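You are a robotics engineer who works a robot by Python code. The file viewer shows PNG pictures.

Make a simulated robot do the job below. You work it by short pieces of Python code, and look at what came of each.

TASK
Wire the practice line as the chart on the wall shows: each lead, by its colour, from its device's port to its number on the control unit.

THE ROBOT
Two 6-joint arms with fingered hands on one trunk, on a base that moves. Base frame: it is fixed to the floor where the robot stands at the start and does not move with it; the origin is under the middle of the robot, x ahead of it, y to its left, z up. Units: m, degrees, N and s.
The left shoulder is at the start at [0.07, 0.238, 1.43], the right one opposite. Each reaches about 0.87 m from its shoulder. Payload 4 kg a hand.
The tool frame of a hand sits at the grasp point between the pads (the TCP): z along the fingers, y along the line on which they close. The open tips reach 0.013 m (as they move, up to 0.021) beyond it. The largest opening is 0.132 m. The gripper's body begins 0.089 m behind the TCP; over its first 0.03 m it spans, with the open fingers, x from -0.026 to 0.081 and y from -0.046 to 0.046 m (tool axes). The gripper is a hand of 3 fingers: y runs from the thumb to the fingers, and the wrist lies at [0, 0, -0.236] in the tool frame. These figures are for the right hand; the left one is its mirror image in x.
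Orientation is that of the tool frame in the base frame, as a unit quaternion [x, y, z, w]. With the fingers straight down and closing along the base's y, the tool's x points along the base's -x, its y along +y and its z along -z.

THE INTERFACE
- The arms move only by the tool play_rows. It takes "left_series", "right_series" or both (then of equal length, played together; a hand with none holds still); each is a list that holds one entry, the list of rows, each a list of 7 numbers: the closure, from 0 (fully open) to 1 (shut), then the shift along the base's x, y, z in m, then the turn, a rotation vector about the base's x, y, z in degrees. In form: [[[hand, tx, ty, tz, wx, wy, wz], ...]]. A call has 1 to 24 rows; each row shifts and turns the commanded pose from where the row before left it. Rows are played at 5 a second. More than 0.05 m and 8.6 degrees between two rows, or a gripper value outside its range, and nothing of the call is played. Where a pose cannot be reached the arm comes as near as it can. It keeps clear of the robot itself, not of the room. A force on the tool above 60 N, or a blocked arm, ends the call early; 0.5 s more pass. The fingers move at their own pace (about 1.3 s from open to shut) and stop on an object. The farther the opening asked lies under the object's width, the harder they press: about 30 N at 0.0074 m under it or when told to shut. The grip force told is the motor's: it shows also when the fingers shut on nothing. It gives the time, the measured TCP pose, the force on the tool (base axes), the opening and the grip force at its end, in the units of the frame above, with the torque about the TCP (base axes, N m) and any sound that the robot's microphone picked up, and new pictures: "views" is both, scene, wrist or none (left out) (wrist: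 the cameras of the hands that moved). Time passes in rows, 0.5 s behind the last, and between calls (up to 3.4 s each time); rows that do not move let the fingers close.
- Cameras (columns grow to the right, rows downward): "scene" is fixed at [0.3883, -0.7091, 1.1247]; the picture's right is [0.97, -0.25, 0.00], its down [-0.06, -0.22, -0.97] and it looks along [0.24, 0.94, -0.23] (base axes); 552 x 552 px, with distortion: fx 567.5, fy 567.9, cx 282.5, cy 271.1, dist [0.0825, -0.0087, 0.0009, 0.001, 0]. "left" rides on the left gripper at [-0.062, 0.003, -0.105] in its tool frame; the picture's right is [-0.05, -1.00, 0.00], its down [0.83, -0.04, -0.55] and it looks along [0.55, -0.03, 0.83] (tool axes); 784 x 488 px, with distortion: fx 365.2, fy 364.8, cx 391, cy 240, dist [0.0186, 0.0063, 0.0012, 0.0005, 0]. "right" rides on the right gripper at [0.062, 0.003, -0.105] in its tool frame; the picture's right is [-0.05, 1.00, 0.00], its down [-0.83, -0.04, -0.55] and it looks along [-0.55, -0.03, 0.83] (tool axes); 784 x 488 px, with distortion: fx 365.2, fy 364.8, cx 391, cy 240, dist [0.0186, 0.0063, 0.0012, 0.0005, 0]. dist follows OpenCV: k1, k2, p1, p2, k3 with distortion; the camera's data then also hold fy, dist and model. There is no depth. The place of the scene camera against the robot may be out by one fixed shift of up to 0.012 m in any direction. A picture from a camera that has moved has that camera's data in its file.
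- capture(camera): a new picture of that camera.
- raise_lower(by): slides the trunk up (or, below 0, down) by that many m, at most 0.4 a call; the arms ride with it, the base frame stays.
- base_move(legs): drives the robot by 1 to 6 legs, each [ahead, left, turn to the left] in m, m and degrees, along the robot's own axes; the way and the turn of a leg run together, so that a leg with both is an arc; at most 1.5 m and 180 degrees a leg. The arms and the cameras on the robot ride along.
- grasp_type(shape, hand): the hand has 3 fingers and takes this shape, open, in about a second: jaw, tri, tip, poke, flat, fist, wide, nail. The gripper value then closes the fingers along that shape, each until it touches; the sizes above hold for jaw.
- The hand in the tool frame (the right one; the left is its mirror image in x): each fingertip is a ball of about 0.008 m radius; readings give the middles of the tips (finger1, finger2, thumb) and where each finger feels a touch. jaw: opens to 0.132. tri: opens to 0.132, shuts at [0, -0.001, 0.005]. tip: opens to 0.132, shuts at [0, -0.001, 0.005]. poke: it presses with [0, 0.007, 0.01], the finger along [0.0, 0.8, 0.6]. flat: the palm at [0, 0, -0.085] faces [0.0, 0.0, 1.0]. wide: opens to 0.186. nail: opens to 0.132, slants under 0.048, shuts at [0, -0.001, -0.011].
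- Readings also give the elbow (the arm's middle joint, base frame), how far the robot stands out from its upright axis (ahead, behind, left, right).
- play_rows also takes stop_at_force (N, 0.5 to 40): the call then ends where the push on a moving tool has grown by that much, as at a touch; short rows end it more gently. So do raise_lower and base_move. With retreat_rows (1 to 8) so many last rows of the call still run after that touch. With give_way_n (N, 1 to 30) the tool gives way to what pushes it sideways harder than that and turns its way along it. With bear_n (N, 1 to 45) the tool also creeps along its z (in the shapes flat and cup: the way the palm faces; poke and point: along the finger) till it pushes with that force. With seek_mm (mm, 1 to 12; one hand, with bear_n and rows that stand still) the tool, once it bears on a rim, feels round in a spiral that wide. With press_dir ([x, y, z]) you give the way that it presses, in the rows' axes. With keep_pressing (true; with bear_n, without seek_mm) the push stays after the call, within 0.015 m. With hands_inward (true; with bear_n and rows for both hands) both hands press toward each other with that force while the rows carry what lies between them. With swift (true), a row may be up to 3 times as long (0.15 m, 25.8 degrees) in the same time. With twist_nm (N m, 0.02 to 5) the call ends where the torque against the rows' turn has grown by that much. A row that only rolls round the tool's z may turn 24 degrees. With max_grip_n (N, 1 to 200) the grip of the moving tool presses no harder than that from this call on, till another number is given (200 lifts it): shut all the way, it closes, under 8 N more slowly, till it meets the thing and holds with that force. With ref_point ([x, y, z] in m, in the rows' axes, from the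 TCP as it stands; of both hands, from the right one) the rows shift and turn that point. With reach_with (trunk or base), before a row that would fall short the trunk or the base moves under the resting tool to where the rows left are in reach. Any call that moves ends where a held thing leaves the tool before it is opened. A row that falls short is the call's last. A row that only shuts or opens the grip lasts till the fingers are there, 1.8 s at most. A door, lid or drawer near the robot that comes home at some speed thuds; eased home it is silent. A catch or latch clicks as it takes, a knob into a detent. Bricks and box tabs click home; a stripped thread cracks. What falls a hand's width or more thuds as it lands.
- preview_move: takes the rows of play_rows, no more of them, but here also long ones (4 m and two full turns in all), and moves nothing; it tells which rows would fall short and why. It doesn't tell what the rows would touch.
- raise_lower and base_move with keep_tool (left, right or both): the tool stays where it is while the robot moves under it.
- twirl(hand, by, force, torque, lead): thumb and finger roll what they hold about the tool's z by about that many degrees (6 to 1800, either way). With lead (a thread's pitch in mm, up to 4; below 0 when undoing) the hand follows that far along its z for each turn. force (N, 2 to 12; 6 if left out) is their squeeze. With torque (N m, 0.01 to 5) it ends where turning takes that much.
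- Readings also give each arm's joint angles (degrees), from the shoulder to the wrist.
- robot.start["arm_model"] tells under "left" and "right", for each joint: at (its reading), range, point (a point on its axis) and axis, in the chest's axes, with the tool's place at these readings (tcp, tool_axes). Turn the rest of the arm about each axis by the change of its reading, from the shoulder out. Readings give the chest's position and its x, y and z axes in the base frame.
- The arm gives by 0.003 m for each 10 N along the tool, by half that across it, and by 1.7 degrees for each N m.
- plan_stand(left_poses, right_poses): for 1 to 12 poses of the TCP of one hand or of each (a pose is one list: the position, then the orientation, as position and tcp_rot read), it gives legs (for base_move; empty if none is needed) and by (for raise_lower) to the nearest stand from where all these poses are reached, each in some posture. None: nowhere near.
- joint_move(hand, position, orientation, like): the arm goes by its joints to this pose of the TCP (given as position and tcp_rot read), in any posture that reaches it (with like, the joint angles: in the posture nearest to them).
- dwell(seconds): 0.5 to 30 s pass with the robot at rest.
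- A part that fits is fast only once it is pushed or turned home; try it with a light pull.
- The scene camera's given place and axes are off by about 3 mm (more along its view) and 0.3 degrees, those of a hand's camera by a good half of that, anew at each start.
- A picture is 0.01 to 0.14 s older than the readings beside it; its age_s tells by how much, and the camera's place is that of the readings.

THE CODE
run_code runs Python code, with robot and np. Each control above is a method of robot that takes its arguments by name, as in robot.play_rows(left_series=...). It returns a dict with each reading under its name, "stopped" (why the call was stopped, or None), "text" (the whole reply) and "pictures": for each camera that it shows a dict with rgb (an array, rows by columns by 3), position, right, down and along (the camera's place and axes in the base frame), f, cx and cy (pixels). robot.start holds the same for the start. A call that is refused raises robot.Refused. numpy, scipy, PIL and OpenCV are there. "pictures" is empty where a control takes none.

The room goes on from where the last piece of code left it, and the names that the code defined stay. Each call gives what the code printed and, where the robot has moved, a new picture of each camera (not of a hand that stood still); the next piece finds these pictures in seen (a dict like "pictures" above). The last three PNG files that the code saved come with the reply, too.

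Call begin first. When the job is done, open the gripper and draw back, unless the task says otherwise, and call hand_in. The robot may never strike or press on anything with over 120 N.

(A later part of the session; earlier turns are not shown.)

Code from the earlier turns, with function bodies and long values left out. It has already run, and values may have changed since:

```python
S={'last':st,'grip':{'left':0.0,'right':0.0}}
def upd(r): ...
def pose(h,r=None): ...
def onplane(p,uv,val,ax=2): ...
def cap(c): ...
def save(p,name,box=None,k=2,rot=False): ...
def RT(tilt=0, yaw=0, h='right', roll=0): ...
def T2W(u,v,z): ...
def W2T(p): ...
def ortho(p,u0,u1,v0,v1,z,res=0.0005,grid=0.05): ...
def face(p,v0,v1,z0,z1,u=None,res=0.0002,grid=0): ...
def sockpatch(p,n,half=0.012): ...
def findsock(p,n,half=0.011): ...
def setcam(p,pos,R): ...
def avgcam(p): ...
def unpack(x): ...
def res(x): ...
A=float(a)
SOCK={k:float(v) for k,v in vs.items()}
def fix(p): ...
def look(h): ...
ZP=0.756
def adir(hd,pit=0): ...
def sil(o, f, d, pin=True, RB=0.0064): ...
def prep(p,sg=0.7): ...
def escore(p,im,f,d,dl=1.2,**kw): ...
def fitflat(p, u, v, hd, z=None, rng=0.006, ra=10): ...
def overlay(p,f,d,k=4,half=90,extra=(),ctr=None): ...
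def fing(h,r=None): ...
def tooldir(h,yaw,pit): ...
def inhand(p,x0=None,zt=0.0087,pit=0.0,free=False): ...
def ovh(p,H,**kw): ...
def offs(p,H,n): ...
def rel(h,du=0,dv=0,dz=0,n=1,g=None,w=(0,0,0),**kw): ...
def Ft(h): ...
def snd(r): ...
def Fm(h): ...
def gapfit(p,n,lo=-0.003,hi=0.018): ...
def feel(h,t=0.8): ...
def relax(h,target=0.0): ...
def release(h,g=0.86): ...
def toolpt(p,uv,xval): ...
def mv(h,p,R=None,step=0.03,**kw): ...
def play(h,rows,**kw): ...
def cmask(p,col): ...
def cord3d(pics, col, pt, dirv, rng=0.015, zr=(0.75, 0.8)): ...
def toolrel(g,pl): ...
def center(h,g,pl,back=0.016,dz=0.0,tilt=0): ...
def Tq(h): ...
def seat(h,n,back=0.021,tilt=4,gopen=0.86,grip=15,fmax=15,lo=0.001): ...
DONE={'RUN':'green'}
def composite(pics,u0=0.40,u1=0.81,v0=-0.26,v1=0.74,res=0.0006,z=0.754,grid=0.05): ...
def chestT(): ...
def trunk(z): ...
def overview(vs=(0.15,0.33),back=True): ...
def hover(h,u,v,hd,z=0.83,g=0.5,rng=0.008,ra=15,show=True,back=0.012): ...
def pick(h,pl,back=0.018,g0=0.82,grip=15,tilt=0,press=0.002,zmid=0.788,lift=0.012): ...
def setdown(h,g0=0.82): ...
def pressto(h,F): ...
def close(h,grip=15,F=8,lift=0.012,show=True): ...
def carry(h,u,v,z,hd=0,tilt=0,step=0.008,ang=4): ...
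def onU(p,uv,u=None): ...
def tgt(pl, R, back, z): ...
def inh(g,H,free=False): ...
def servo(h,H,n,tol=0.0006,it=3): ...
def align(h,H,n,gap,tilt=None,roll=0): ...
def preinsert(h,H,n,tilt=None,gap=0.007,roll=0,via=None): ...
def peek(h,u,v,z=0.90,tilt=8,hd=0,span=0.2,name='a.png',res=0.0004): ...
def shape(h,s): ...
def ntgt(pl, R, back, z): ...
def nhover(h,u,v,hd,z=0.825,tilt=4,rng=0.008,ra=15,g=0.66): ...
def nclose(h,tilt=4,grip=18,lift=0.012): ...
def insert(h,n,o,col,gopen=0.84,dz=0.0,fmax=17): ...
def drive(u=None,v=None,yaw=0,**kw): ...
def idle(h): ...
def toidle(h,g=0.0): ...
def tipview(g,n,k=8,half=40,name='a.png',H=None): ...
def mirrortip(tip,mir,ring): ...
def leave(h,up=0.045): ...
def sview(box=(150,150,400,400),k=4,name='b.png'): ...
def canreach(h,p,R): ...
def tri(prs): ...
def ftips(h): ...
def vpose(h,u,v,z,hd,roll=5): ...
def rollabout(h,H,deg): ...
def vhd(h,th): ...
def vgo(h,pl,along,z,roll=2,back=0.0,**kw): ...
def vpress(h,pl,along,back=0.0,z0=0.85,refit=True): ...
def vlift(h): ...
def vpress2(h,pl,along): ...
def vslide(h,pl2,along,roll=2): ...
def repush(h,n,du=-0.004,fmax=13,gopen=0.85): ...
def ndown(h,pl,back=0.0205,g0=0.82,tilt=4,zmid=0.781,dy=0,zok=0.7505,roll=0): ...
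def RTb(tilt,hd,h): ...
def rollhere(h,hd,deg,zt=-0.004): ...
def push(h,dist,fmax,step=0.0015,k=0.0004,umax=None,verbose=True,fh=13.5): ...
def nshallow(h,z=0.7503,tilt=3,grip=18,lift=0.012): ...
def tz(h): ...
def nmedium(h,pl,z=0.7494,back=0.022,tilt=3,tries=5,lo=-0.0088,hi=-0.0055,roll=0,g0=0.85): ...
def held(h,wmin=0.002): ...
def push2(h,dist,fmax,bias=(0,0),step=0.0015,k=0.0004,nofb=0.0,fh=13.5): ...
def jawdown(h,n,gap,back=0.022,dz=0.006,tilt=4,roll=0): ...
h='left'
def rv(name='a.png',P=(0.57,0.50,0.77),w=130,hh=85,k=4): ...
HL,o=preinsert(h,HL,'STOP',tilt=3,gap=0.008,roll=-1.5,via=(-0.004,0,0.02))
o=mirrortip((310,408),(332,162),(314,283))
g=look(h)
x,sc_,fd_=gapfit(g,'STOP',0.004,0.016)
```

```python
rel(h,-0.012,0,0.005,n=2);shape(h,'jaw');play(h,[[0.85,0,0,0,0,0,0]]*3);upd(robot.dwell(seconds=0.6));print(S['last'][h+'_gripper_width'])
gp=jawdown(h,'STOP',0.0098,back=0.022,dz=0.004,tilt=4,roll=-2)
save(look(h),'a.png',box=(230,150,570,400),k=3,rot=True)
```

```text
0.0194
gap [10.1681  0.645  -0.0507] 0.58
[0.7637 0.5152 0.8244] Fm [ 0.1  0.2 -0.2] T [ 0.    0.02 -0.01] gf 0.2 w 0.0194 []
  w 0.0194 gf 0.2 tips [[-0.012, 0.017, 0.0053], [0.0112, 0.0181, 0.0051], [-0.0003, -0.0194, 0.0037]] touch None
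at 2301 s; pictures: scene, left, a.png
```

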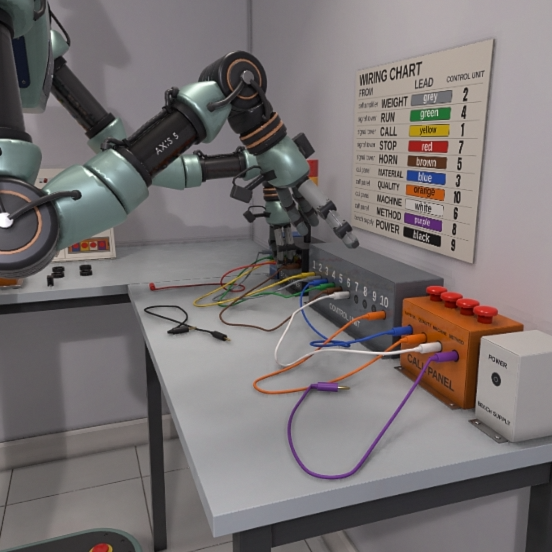

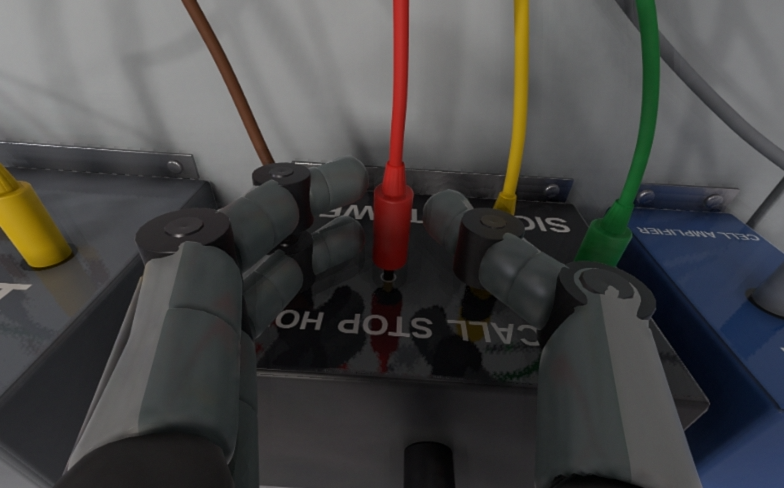

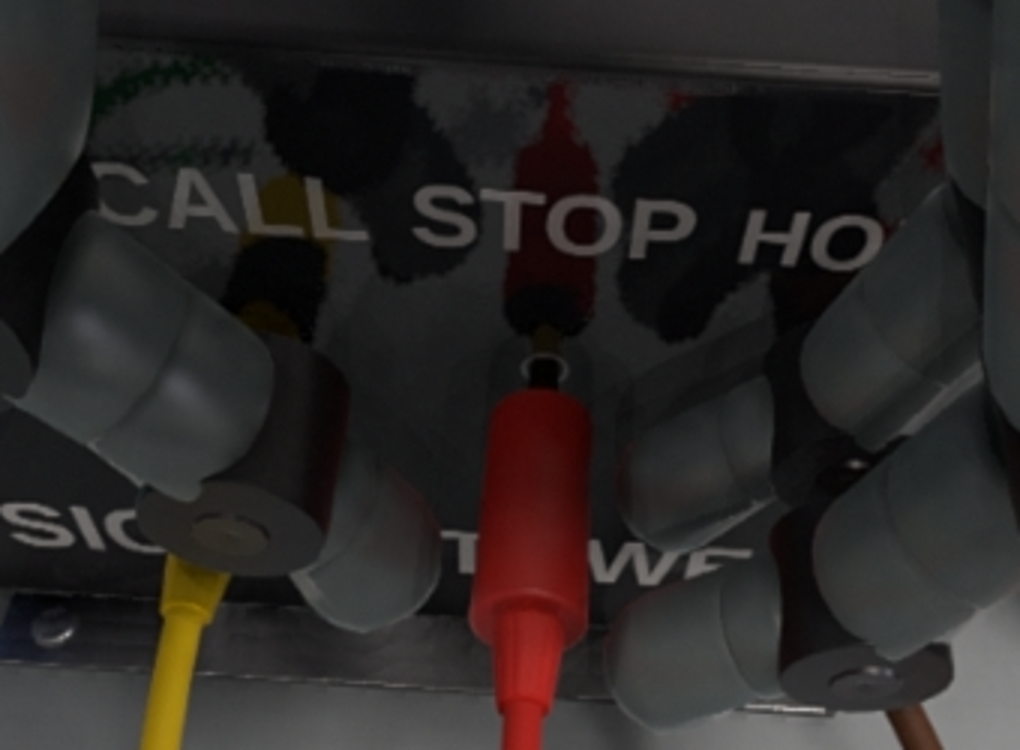

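```python
rel(h,-0.0015,0,-0.0005,n=1)
play(h,[[1,0,0,0,0,0,0]]*3,max_grip_n=15);feel(h,0.5);fing(h)
snap=push2(h,0.024,21)
release(h,0.86);upd(robot.dwell(seconds=0.5))
g=look(h);x,sc_,fd_=gapfit(g,'STOP',-0.003,0.012);print(snap,x,sc_);save(overlay(g,*fd_,k=3),'a.png',k=1)
```

```text
[0.7631 0.5154 0.8226] Fm [ 1.4 -0.9 -0.2] T [-0.   -0.02 -0.06] gf 15.5 w 0.0085 []
  w 0.0085 gf 15.5 tips [[-0.0118, 0.0099, 0.0048], [0.0118, 0.0127, 0.0049], [0.0006, -0.0098, 0.0036]] touch [[-0.0089, 0.0058, 0.0031], [0.0125, 0.0081, 0.0019], [0.0002, -0.0039, 0.0021]]
HEARD snap
   763.4:-1,-1,0[-0.05] 763.7:-5,-1,-0[-0.03] 763.8:-7,-1,0[-0.06] 764.6:-8,-0,0[-0.02] 765.1:-9,-0,0[-0.07] 766.8:-10,-0,-1[-0.04] 768.1:-10,-0,-0[-0.06] 769.7:-12,-0,-0[-0.01] 770.1:-13,-0,-0[-0.04] 771.0:-14,0,0[-0.06] 772.9:-14,-1,0[-0.03] 774.1:-14,0,0[-0.02] 776.0:-13,0,-0[-0.02] SNAP 777.3:-14,1,0[-0.09] 777.5:-16,1,0[-0.11] T [-0.   -0.04 -0.11]
True [ 0.0878 -0.1031  0.6386] 0.5320317266803039
at 2322 s; pictures: scene, left, a.png
```

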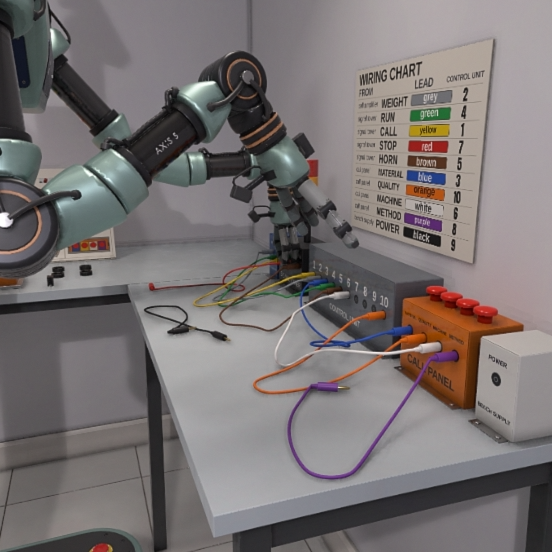

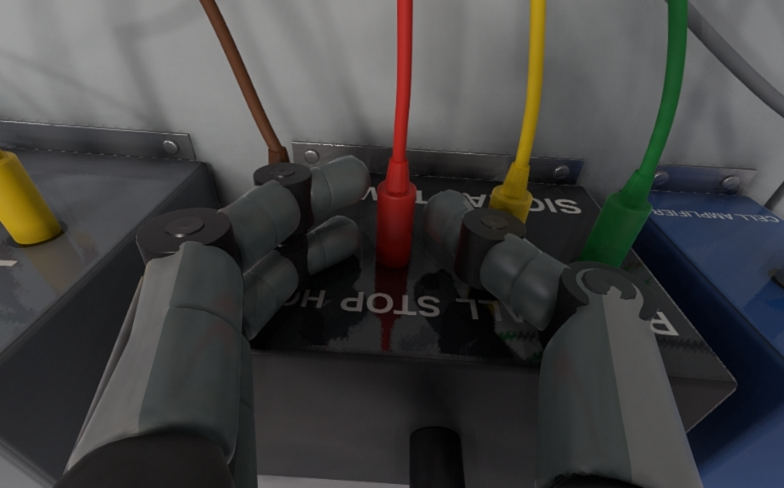

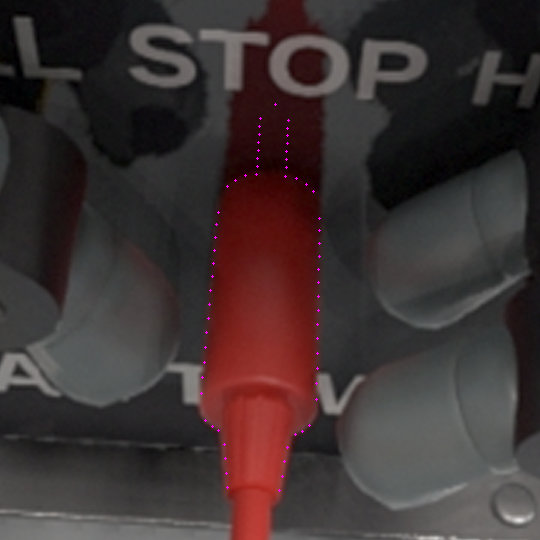

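```python
DONE['STOP']='red'
repush(h,'STOP',du=-0.0065,fmax=19,gopen=0.86)
g=look(h)
for n in ('HORN','CALL','RUN'): print(n,gapfit(g,n,-0.003,0.005)[:2])
```

```text
[0.7702 0.5147 0.8238] Fm [-0.4 -0.1 -0.2] T [ 0.03 -0.02  0.  ] gf 13.6 w 0.0075 []
   770.4:-2,0,-0 770.7:-5,-0,-0 771.3:-8,-0,0 771.6:-10,1,-0 771.3:-14,-0,-0 771.7:-16,-0,-0 772.1:-18,-0,-0 772.4:-19,-1,0 774.8:-21,0,0 T [0.03 0.07 0.02]
gap before [ 0.3874 -0.0458  0.4825] after [-0.1482 -0.0311  0.6057] 0.53 snap False
HORN (array([ 4.7599,  1.6121, -0.3627]), np.float64(0.2796696003918585))
CALL (array([ 0.2851, -0.1088,  0.6352]), np.float64(0.3103274808902489))
RUN (array([-0.2527, -0.4735,  0.1182]), np.float64(0.3961020484239909))
at 2340 s; pictures: scene, left, a.png
```

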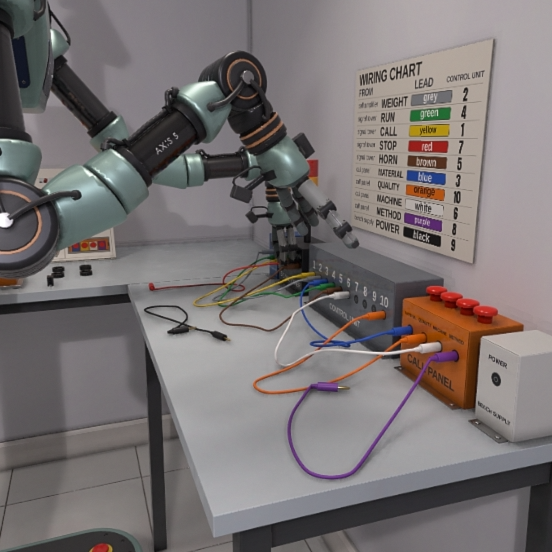

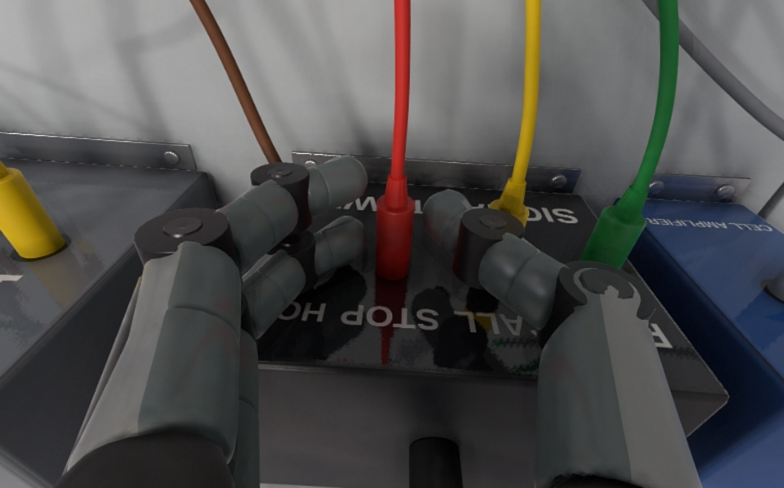

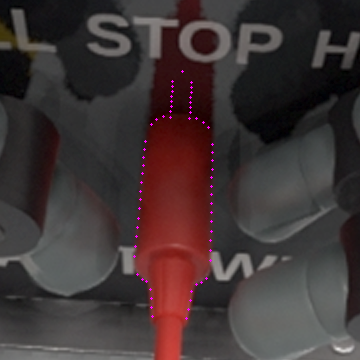

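```python
leave(h,0.045)
def survey(h,names,u=0.735,z=0.872,dv=0.0):
    ims=[];out={}
    for n in names:
        mv(h,T2W(u,SOCK[n]+dv,z),RT(4,A,h),g=0.6);upd(robot.dwell(seconds=0.6))
        g=look(h);x,sc_,fd_=gapfit(g,n,-0.003,0.006);print(n,np.round(x,2),round(sc_,2));out[n]=x[0]
        ims.append(overlay(g,*fd_,k=3,half=50))
    save(np.hstack(ims),'a.png',k=1);return out
rel(h,du=-0.02,n=2)
sv=survey(h,['HORN','STOP','CALL','RUN','WEIGHT'])
```

```text
HORN [-0.78 -0.42  0.21] 0.41
STOP [0.44 0.02 0.5 ] 0.54
CALL [-0.59 -0.77 -0.03] 0.63
RUN [ 0.25 -0.2   0.13] 0.47
WEIGHT [ 0.52 -0.49 -0.14] 0.48
at 2351 s; pictures: scene, left, a.png
```

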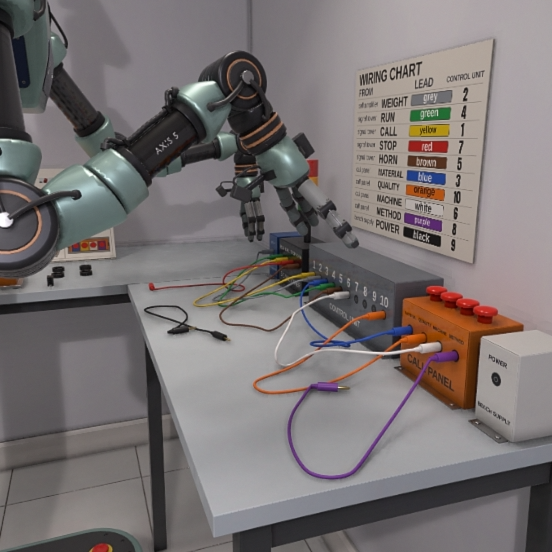

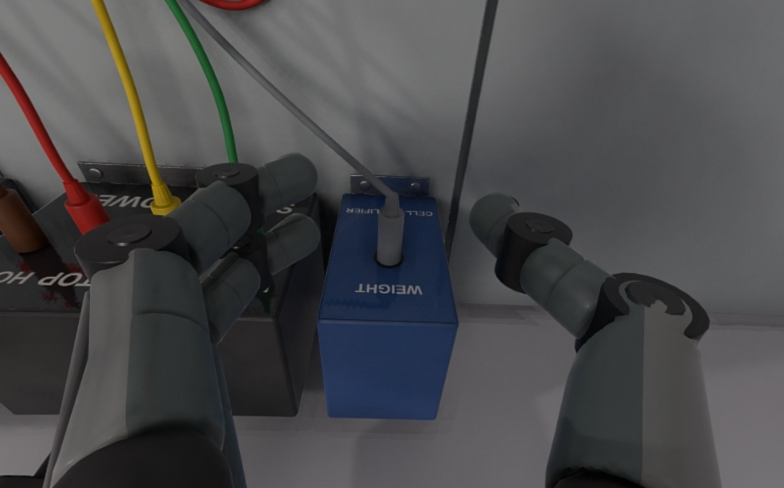

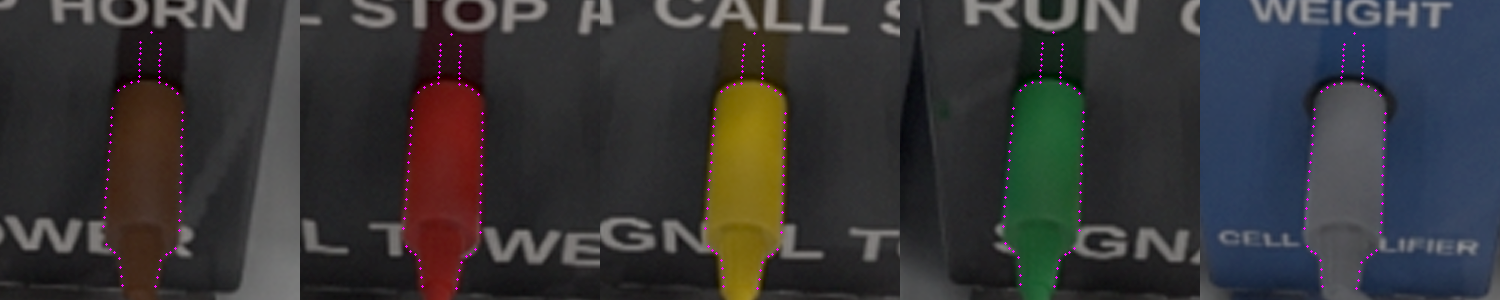

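```python
rel(h,du=-0.05,dz=0.05,n=3)
sc=cap('scene');print(W2T(onplane(sc,(153,286),ZP)))
drive(u=0.05,v=0.35);trunk(1.41);shape(h,'nail')
mv(h,T2W(0.50,0.65,0.90),RT(4,A+60,h),g=0.66);upd(robot.dwell(seconds=0.5))
mv(h,T2W(0.485,0.63,0.86),RT(4,A+95,h),g=0.66);upd(robot.dwell(seconds=0.5))
g=look(h);save(ortho(g,0.40,0.62,0.55,0.78,ZP),'b.png',k=1.6)
```

```text
[0.481  0.6782 0.756 ]
base [0.0571 0.3576] 0.4 None
at 2362 s; pictures: scene, right, left, b.png
```

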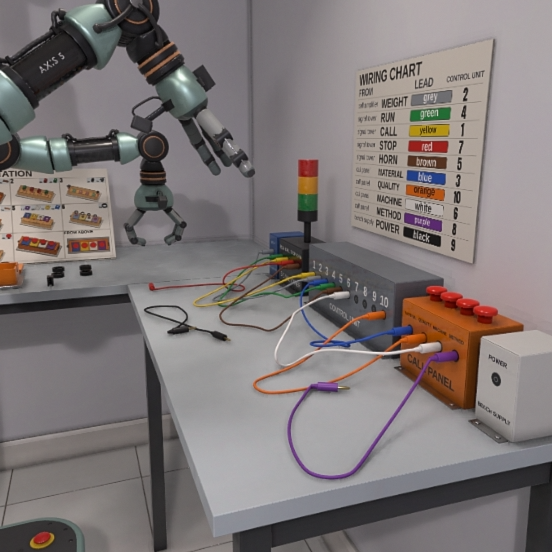

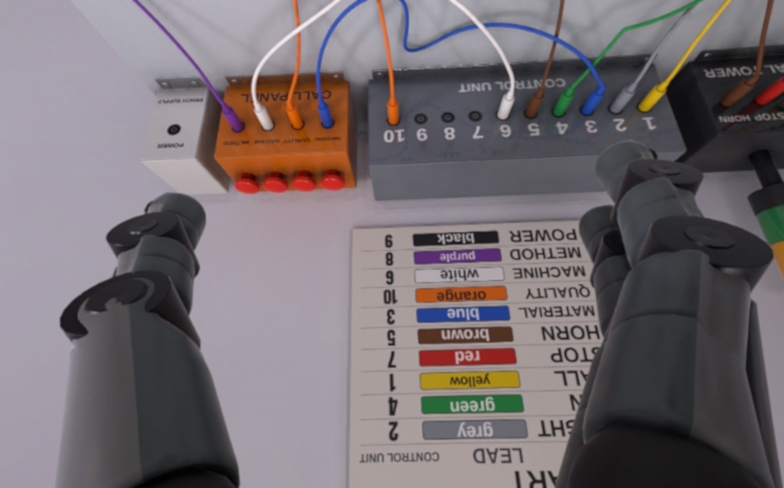

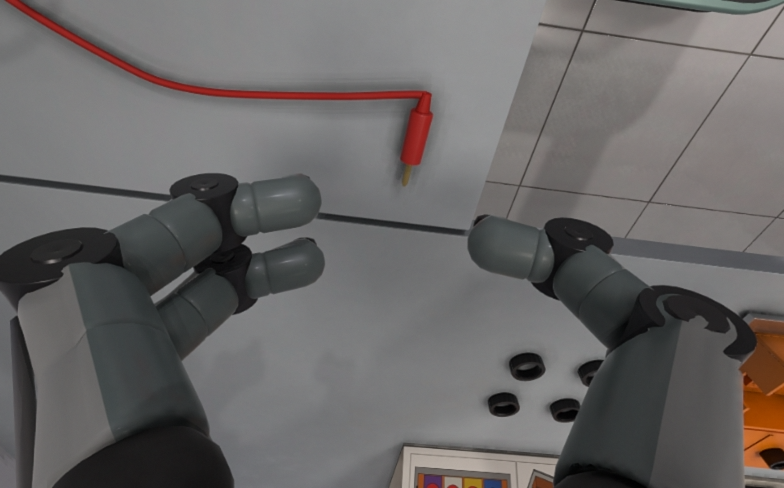

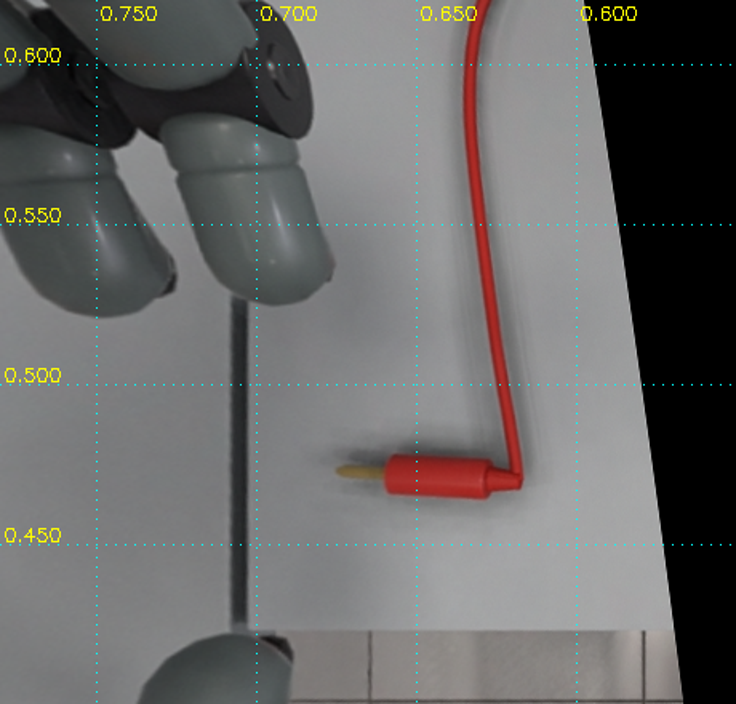

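```python
g,pl=nhover(h,0.4715,0.6435,87,tilt=3)
pl=ndown(h,pl,back=0.0165,tilt=3,dy=4)
save(look(h),'b.png',box=(230,130,570,380),k=3,rot=True)
```

```text
plug [ 0.4713  0.6425 86.9215  0.5222]
mid front 15.0 lat@tcp 0.4 z 14.8 yaw 4.0 0.49
touch stop stopped in row 13 
down z 0.7468 front 16.7 lat@tcp 0.5 z -8.4 yaw 3.9 [ 0.  -0.5  2. ] [-0.05 -0.03 -0.01] 0.48
at 2372 s; pictures: scene, left, a.png, b.png
```

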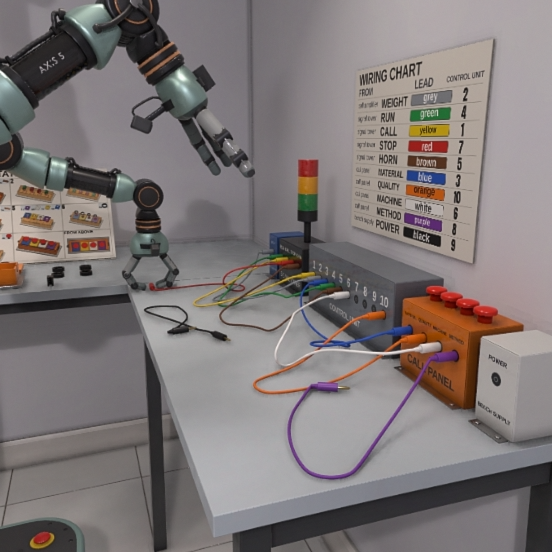

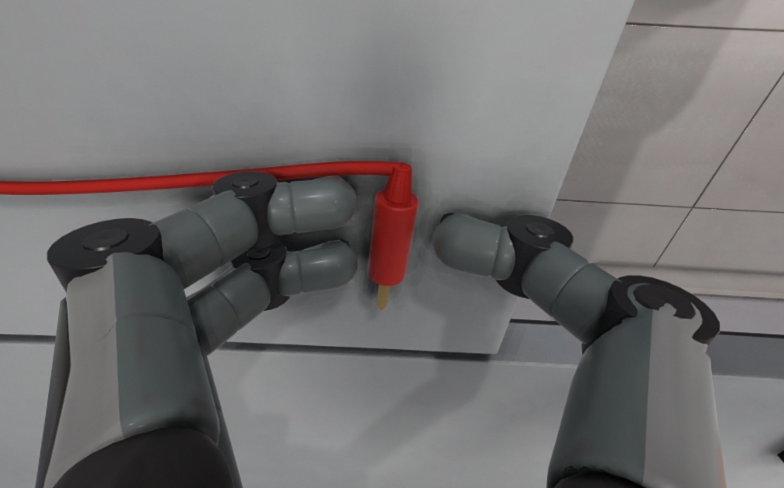

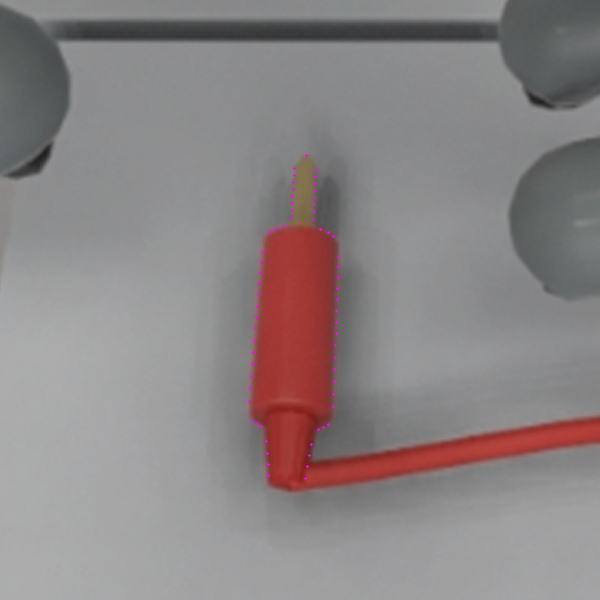

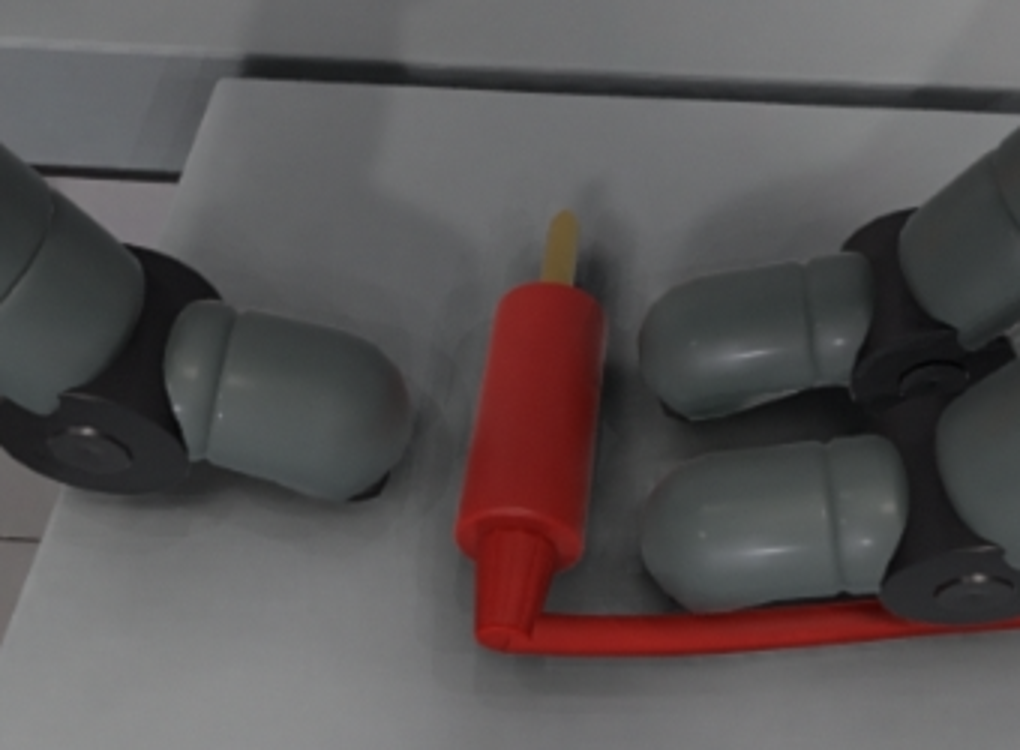

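```python
d=adir(pl[2]);e=W2T(-0.002*d);rel(h,e[0],e[1],0.0005,n=2)
HL=nclose(h,3);print(tz(h))
```

```text
press 3.5 [0.1 0.3 1.2] zt -0.0095 gf 17.8
  w 0.0062 gf 18.2 tips [[-0.0129, 0.0098, -0.0105], [0.0124, 0.0102, -0.0109], [0.0, -0.0124, -0.0121]] touch [[-0.0111, 0.0042, -0.0118], [0.0123, 0.0047, -0.0111], [0.001, -0.007, -0.0116]]
inhand [18.7316 -1.5189  1.4134] 0.41 free [20.0577 -1.6041  1.604  -6.706  -0.6721] 0.41
-0.011500000000000002
at 2379 s; pictures: scene, left, a.png
```

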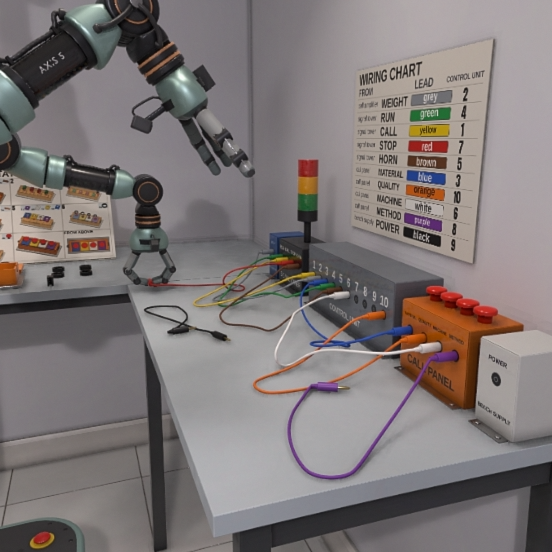

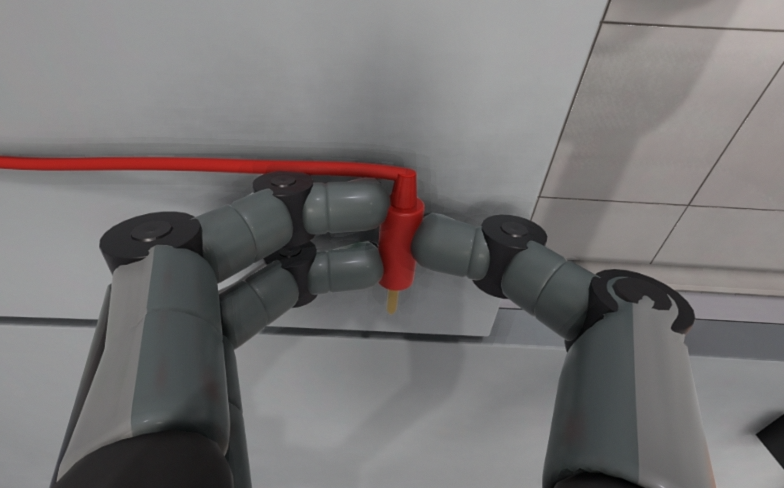

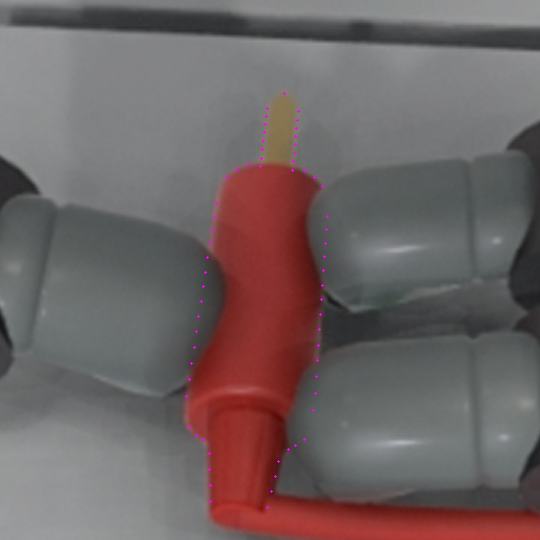

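```python
r=mv(h,T2W(0.465,0.68,0.85),RT(4,A+70,h),step=0.007,ang=4,stop_at_force=3);held(h);print(Ft(h))
r=mv(h,T2W(0.47,0.69,0.99),RT(18,A+25,h),step=0.008,ang=4,stop_at_force=3);held(h);print(Ft(h))
sview(box=(100,160,350,350),k=3,name='a.png')
r=mv(h,T2W(0.53,0.62,1.04),RT(25,A+24,h),step=0.008,ang=4,stop_at_force=3);held(h);print(Ft(h))
sview(box=(100,160,350,350),k=3)
```

```text
[ 0.1 -0.2 -1. ]
[ 0.1 -0.4 -0.7]
[ 0.3 -0.  -0.5]
at 2395 s; pictures: scene, left, a.png, b.png
```

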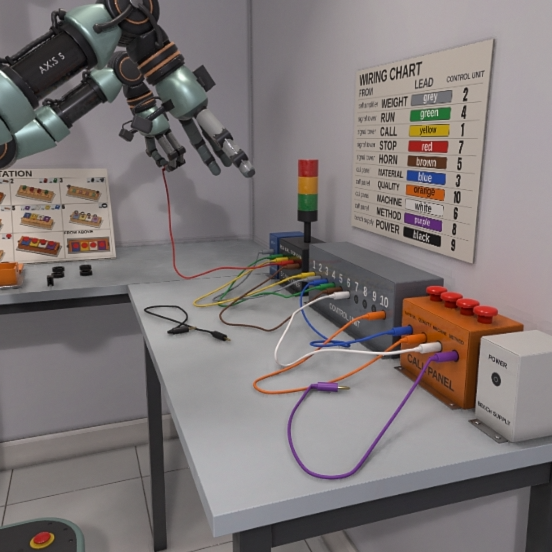

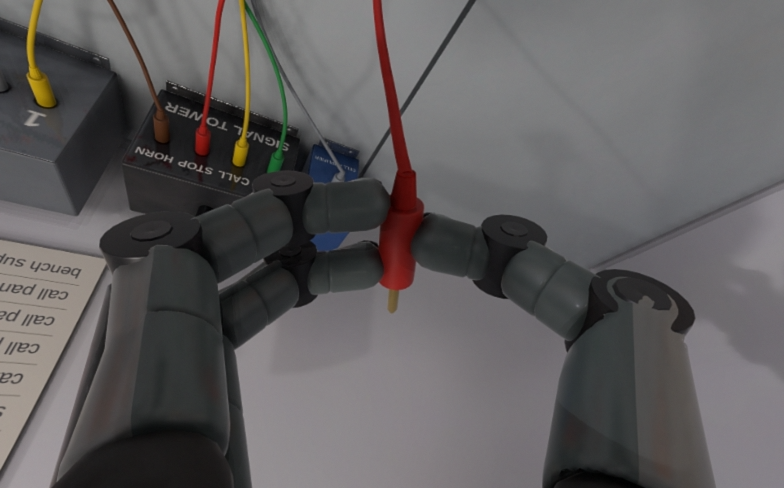

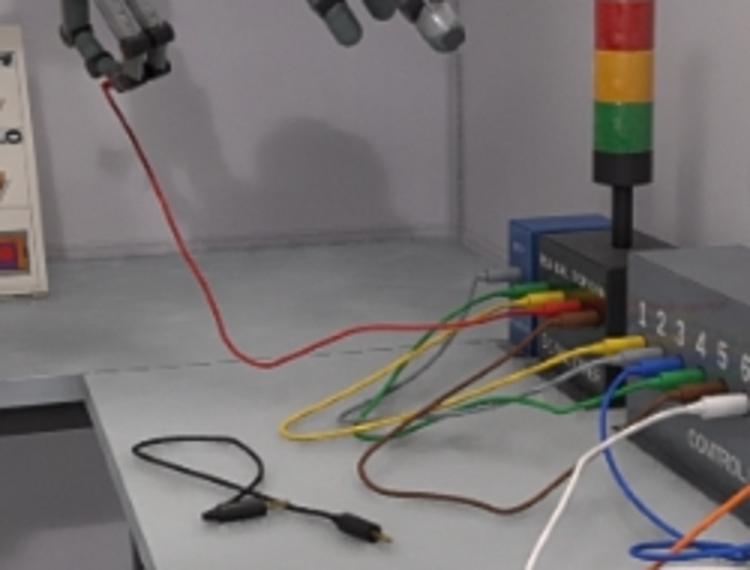

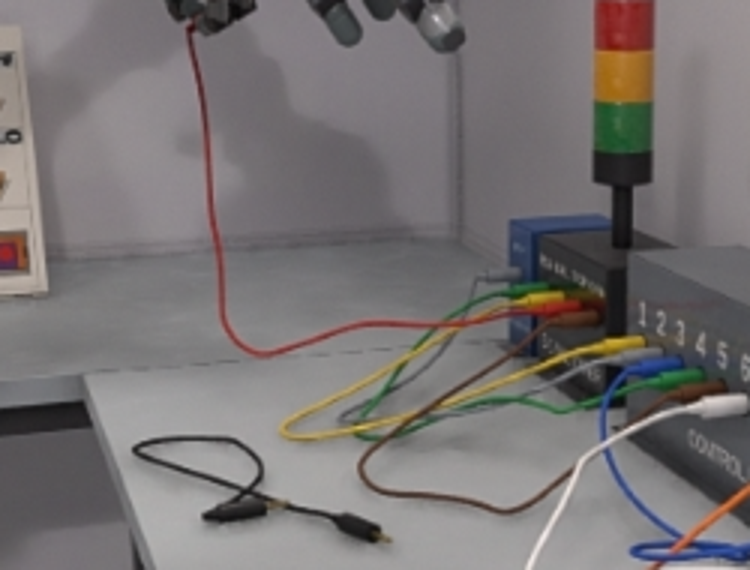

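```python
drive(u=0.16,v=0.14,stop_at_force=15);held(h);print(W2T(pose(h)[0]),Ft(h))
r=upd(robot.raise_lower(by=-0.08,stop_at_force=5));held(h);print(chestT())
sview(box=(100,160,400,380),k=3,name='a.png')
drive(yaw=-24,stop_at_force=15);held(h);print(W2T(pose(h)[0]),Ft(h));fing(h)
sview(box=(100,160,400,380),k=3)
```

```text
base [0.1531 0.1385] 0.3 None
[0.6327 0.4061 1.04  ] [ 0.3 -0.   0.3]
[0.1567 0.139  1.331 ]
base [0.1523 0.139 ] -23.8 None
[0.6996 0.1882 0.9601] [-0.3  0.3 -0.5]
  w 0.0062 gf 18.0 tips [[-0.0129, 0.0098, -0.0105], [0.0124, 0.0102, -0.0109], [0.0, -0.0124, -0.0121]] touch [[-0.011, 0.0038, -0.0118], [0.0121, 0.0044, -0.0108], [-0.0004, -0.0072, -0.0119]]
at 2410 s; pictures: scene, right, left, a.png, b.png
```

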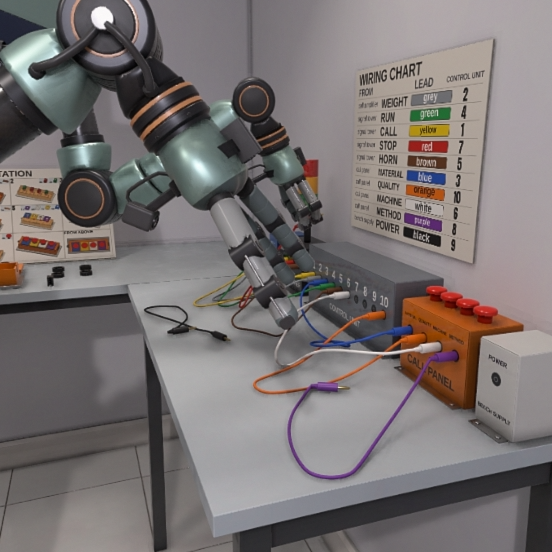

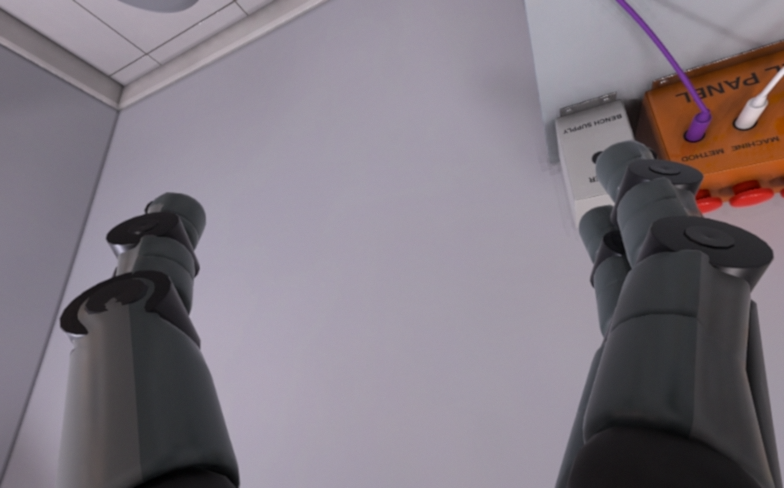

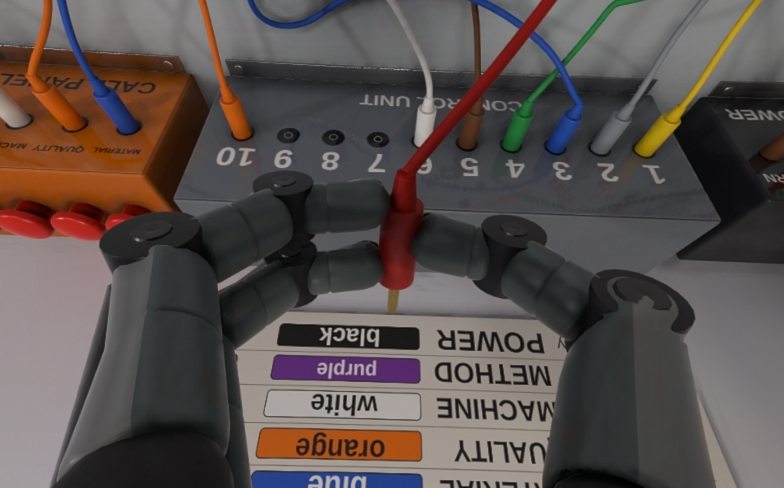

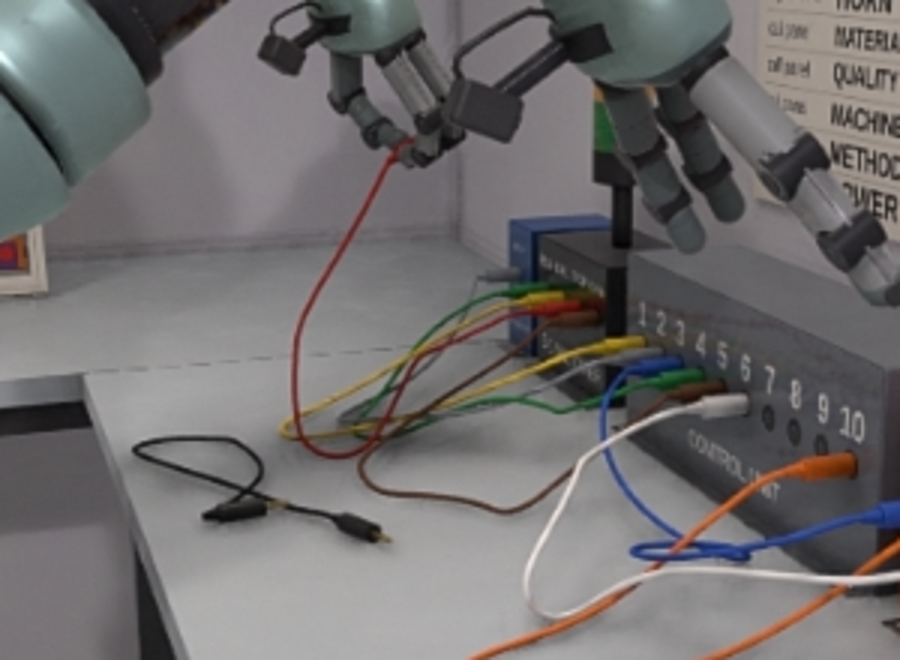

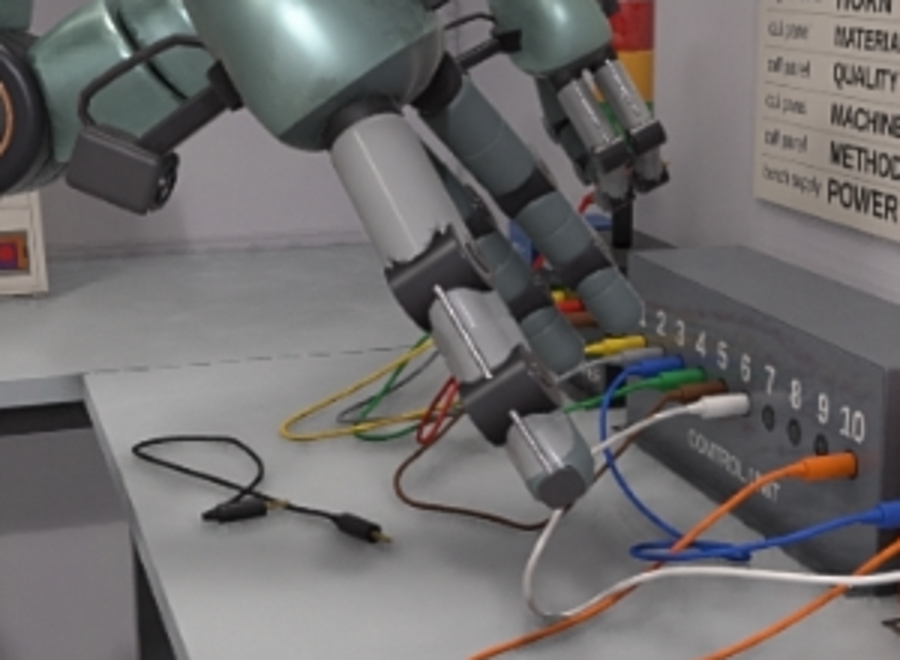

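```python
trunk(1.32)
carry(h,0.715,0.177,0.865,0,4)
g=look(h);HL=inh(g,HL);Hf=inh(g,HL,True);print(HL['x'],HL['sc'],Hf['x'],Hf['sc']);fing(h)
HL['zt']=-0.0085;HL['pit']=-2
HL,o=preinsert(h,HL,'7',tilt=3,gap=0.008,roll=11,via=(-0.004,0,0.02))
g=look(h);tipview(g,'7',H=HL,name='b.png');print(Fm(h),Tq(h))
```

```text
carry [-0.3  0.1  0. ] 0.0062;[18.4645 -1.5741  1.0986] 0.43571280448485966 [19.9676 -1.7082  1.2803 -6.5029 -1.4473] 0.4431713388732752
  w 0.0062 gf 18.0 tips [[-0.0129, 0.0098, -0.0105], [0.0124, 0.0102, -0.0109], [0.0, -0.0124, -0.0121]] touch [[-0.0119, 0.0032, -0.0119], [0.0118, 0.0053, -0.0096], [0.0, -0.0073, -0.0117]]
socket-tip mm (u,v,z) [ 8.01 -0.88  0.74] ring [0.58 0.77 0.85] yaw -0.0 pitch 1.0
socket-tip mm (u,v,z) [6.62 0.35 0.64] ring [0.56 0.99 0.86] yaw -0.0 pitch 1.1
socket-tip mm (u,v,z) [ 6.57 -0.15  0.57] ring [0.57 0.24 0.85] yaw -0.0 pitch 1.1
[18.5074 -1.6568  1.0944] 0.39 free [21.6165 -1.794   1.7627 -2.7479  5.5372] 0.41 [ 0.3 -0.3 -0.1]
  w 0.0062 gf 17.8 tips [[-0.0129, 0.0098, -0.0105], [0.0124, 0.0102, -0.0109], [0.0, -0.0124, -0.0121]] touch [[-0.0106, 0.0047, -0.0122], [0.0123, 0.0041, -0.0109], [-0.0002, -0.0069, -0.0127]]
[ 0.3 -0.3 -0.1] [-0.01  0.    0.  ]
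at 2419 s; pictures: scene, right, left, a.png, b.png
```

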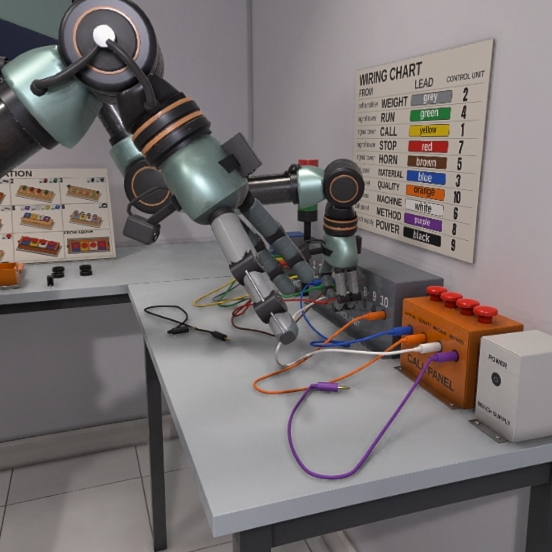

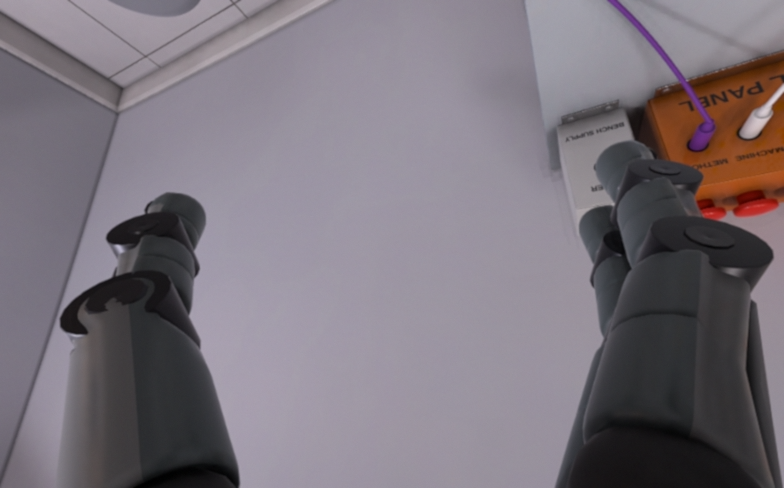

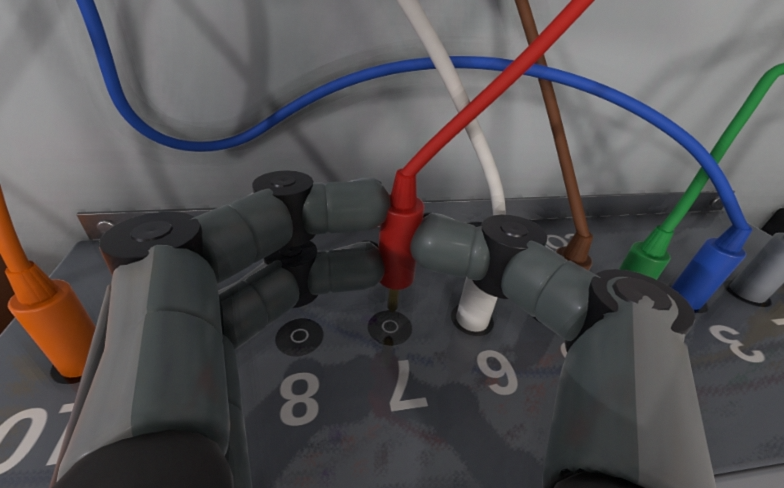

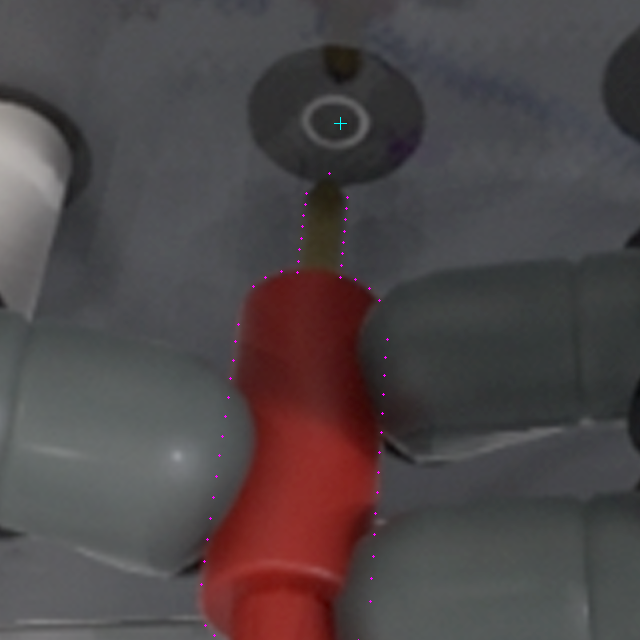

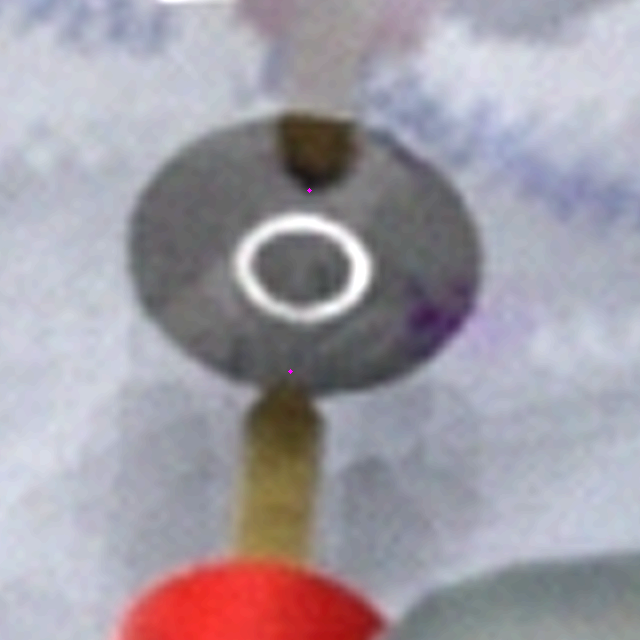

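```python
o=mirrortip((287,375),(313,192),(304,267))
rel(h,0,o[1],0)
ok=insert(h,'7',o,'red',gopen=0.86,dz=o[2]*0.5,fmax=19);print(ok)
```

```text
socket-tip [ 6.69 -0.33  0.81]
   757.2:0,0,-0 759.1:0,-0,-0 761.5:-0,0,-0 760.4:-0,-0,0 764.5:-1,0,0 765.6:-2,0,1 T [ 0.01 -0.02  0.01]
HEARD snap
   765.9:-3,0,1 767.9:-4,-0,1 769.8:-3,1,0 771.4:-3,1,0 770.6:-4,0,0 771.7:-5,-0,0 774.1:-7,-0,1 773.5:-9,-0,1 773.4:-11,0,-0 775.4:-13,0,0 776.9:-12,0,0 777.0:-15,1,1 777.2:-16,1,1 777.3:-19,0,1 SNAP 777.2:-21,1,1 TORQUE T [-0.08 -0.25 -0.47]
final gap [ 0.5664  0.3004 -0.6464] 0.52
True
at 2445 s; pictures: scene, left, a.png
```

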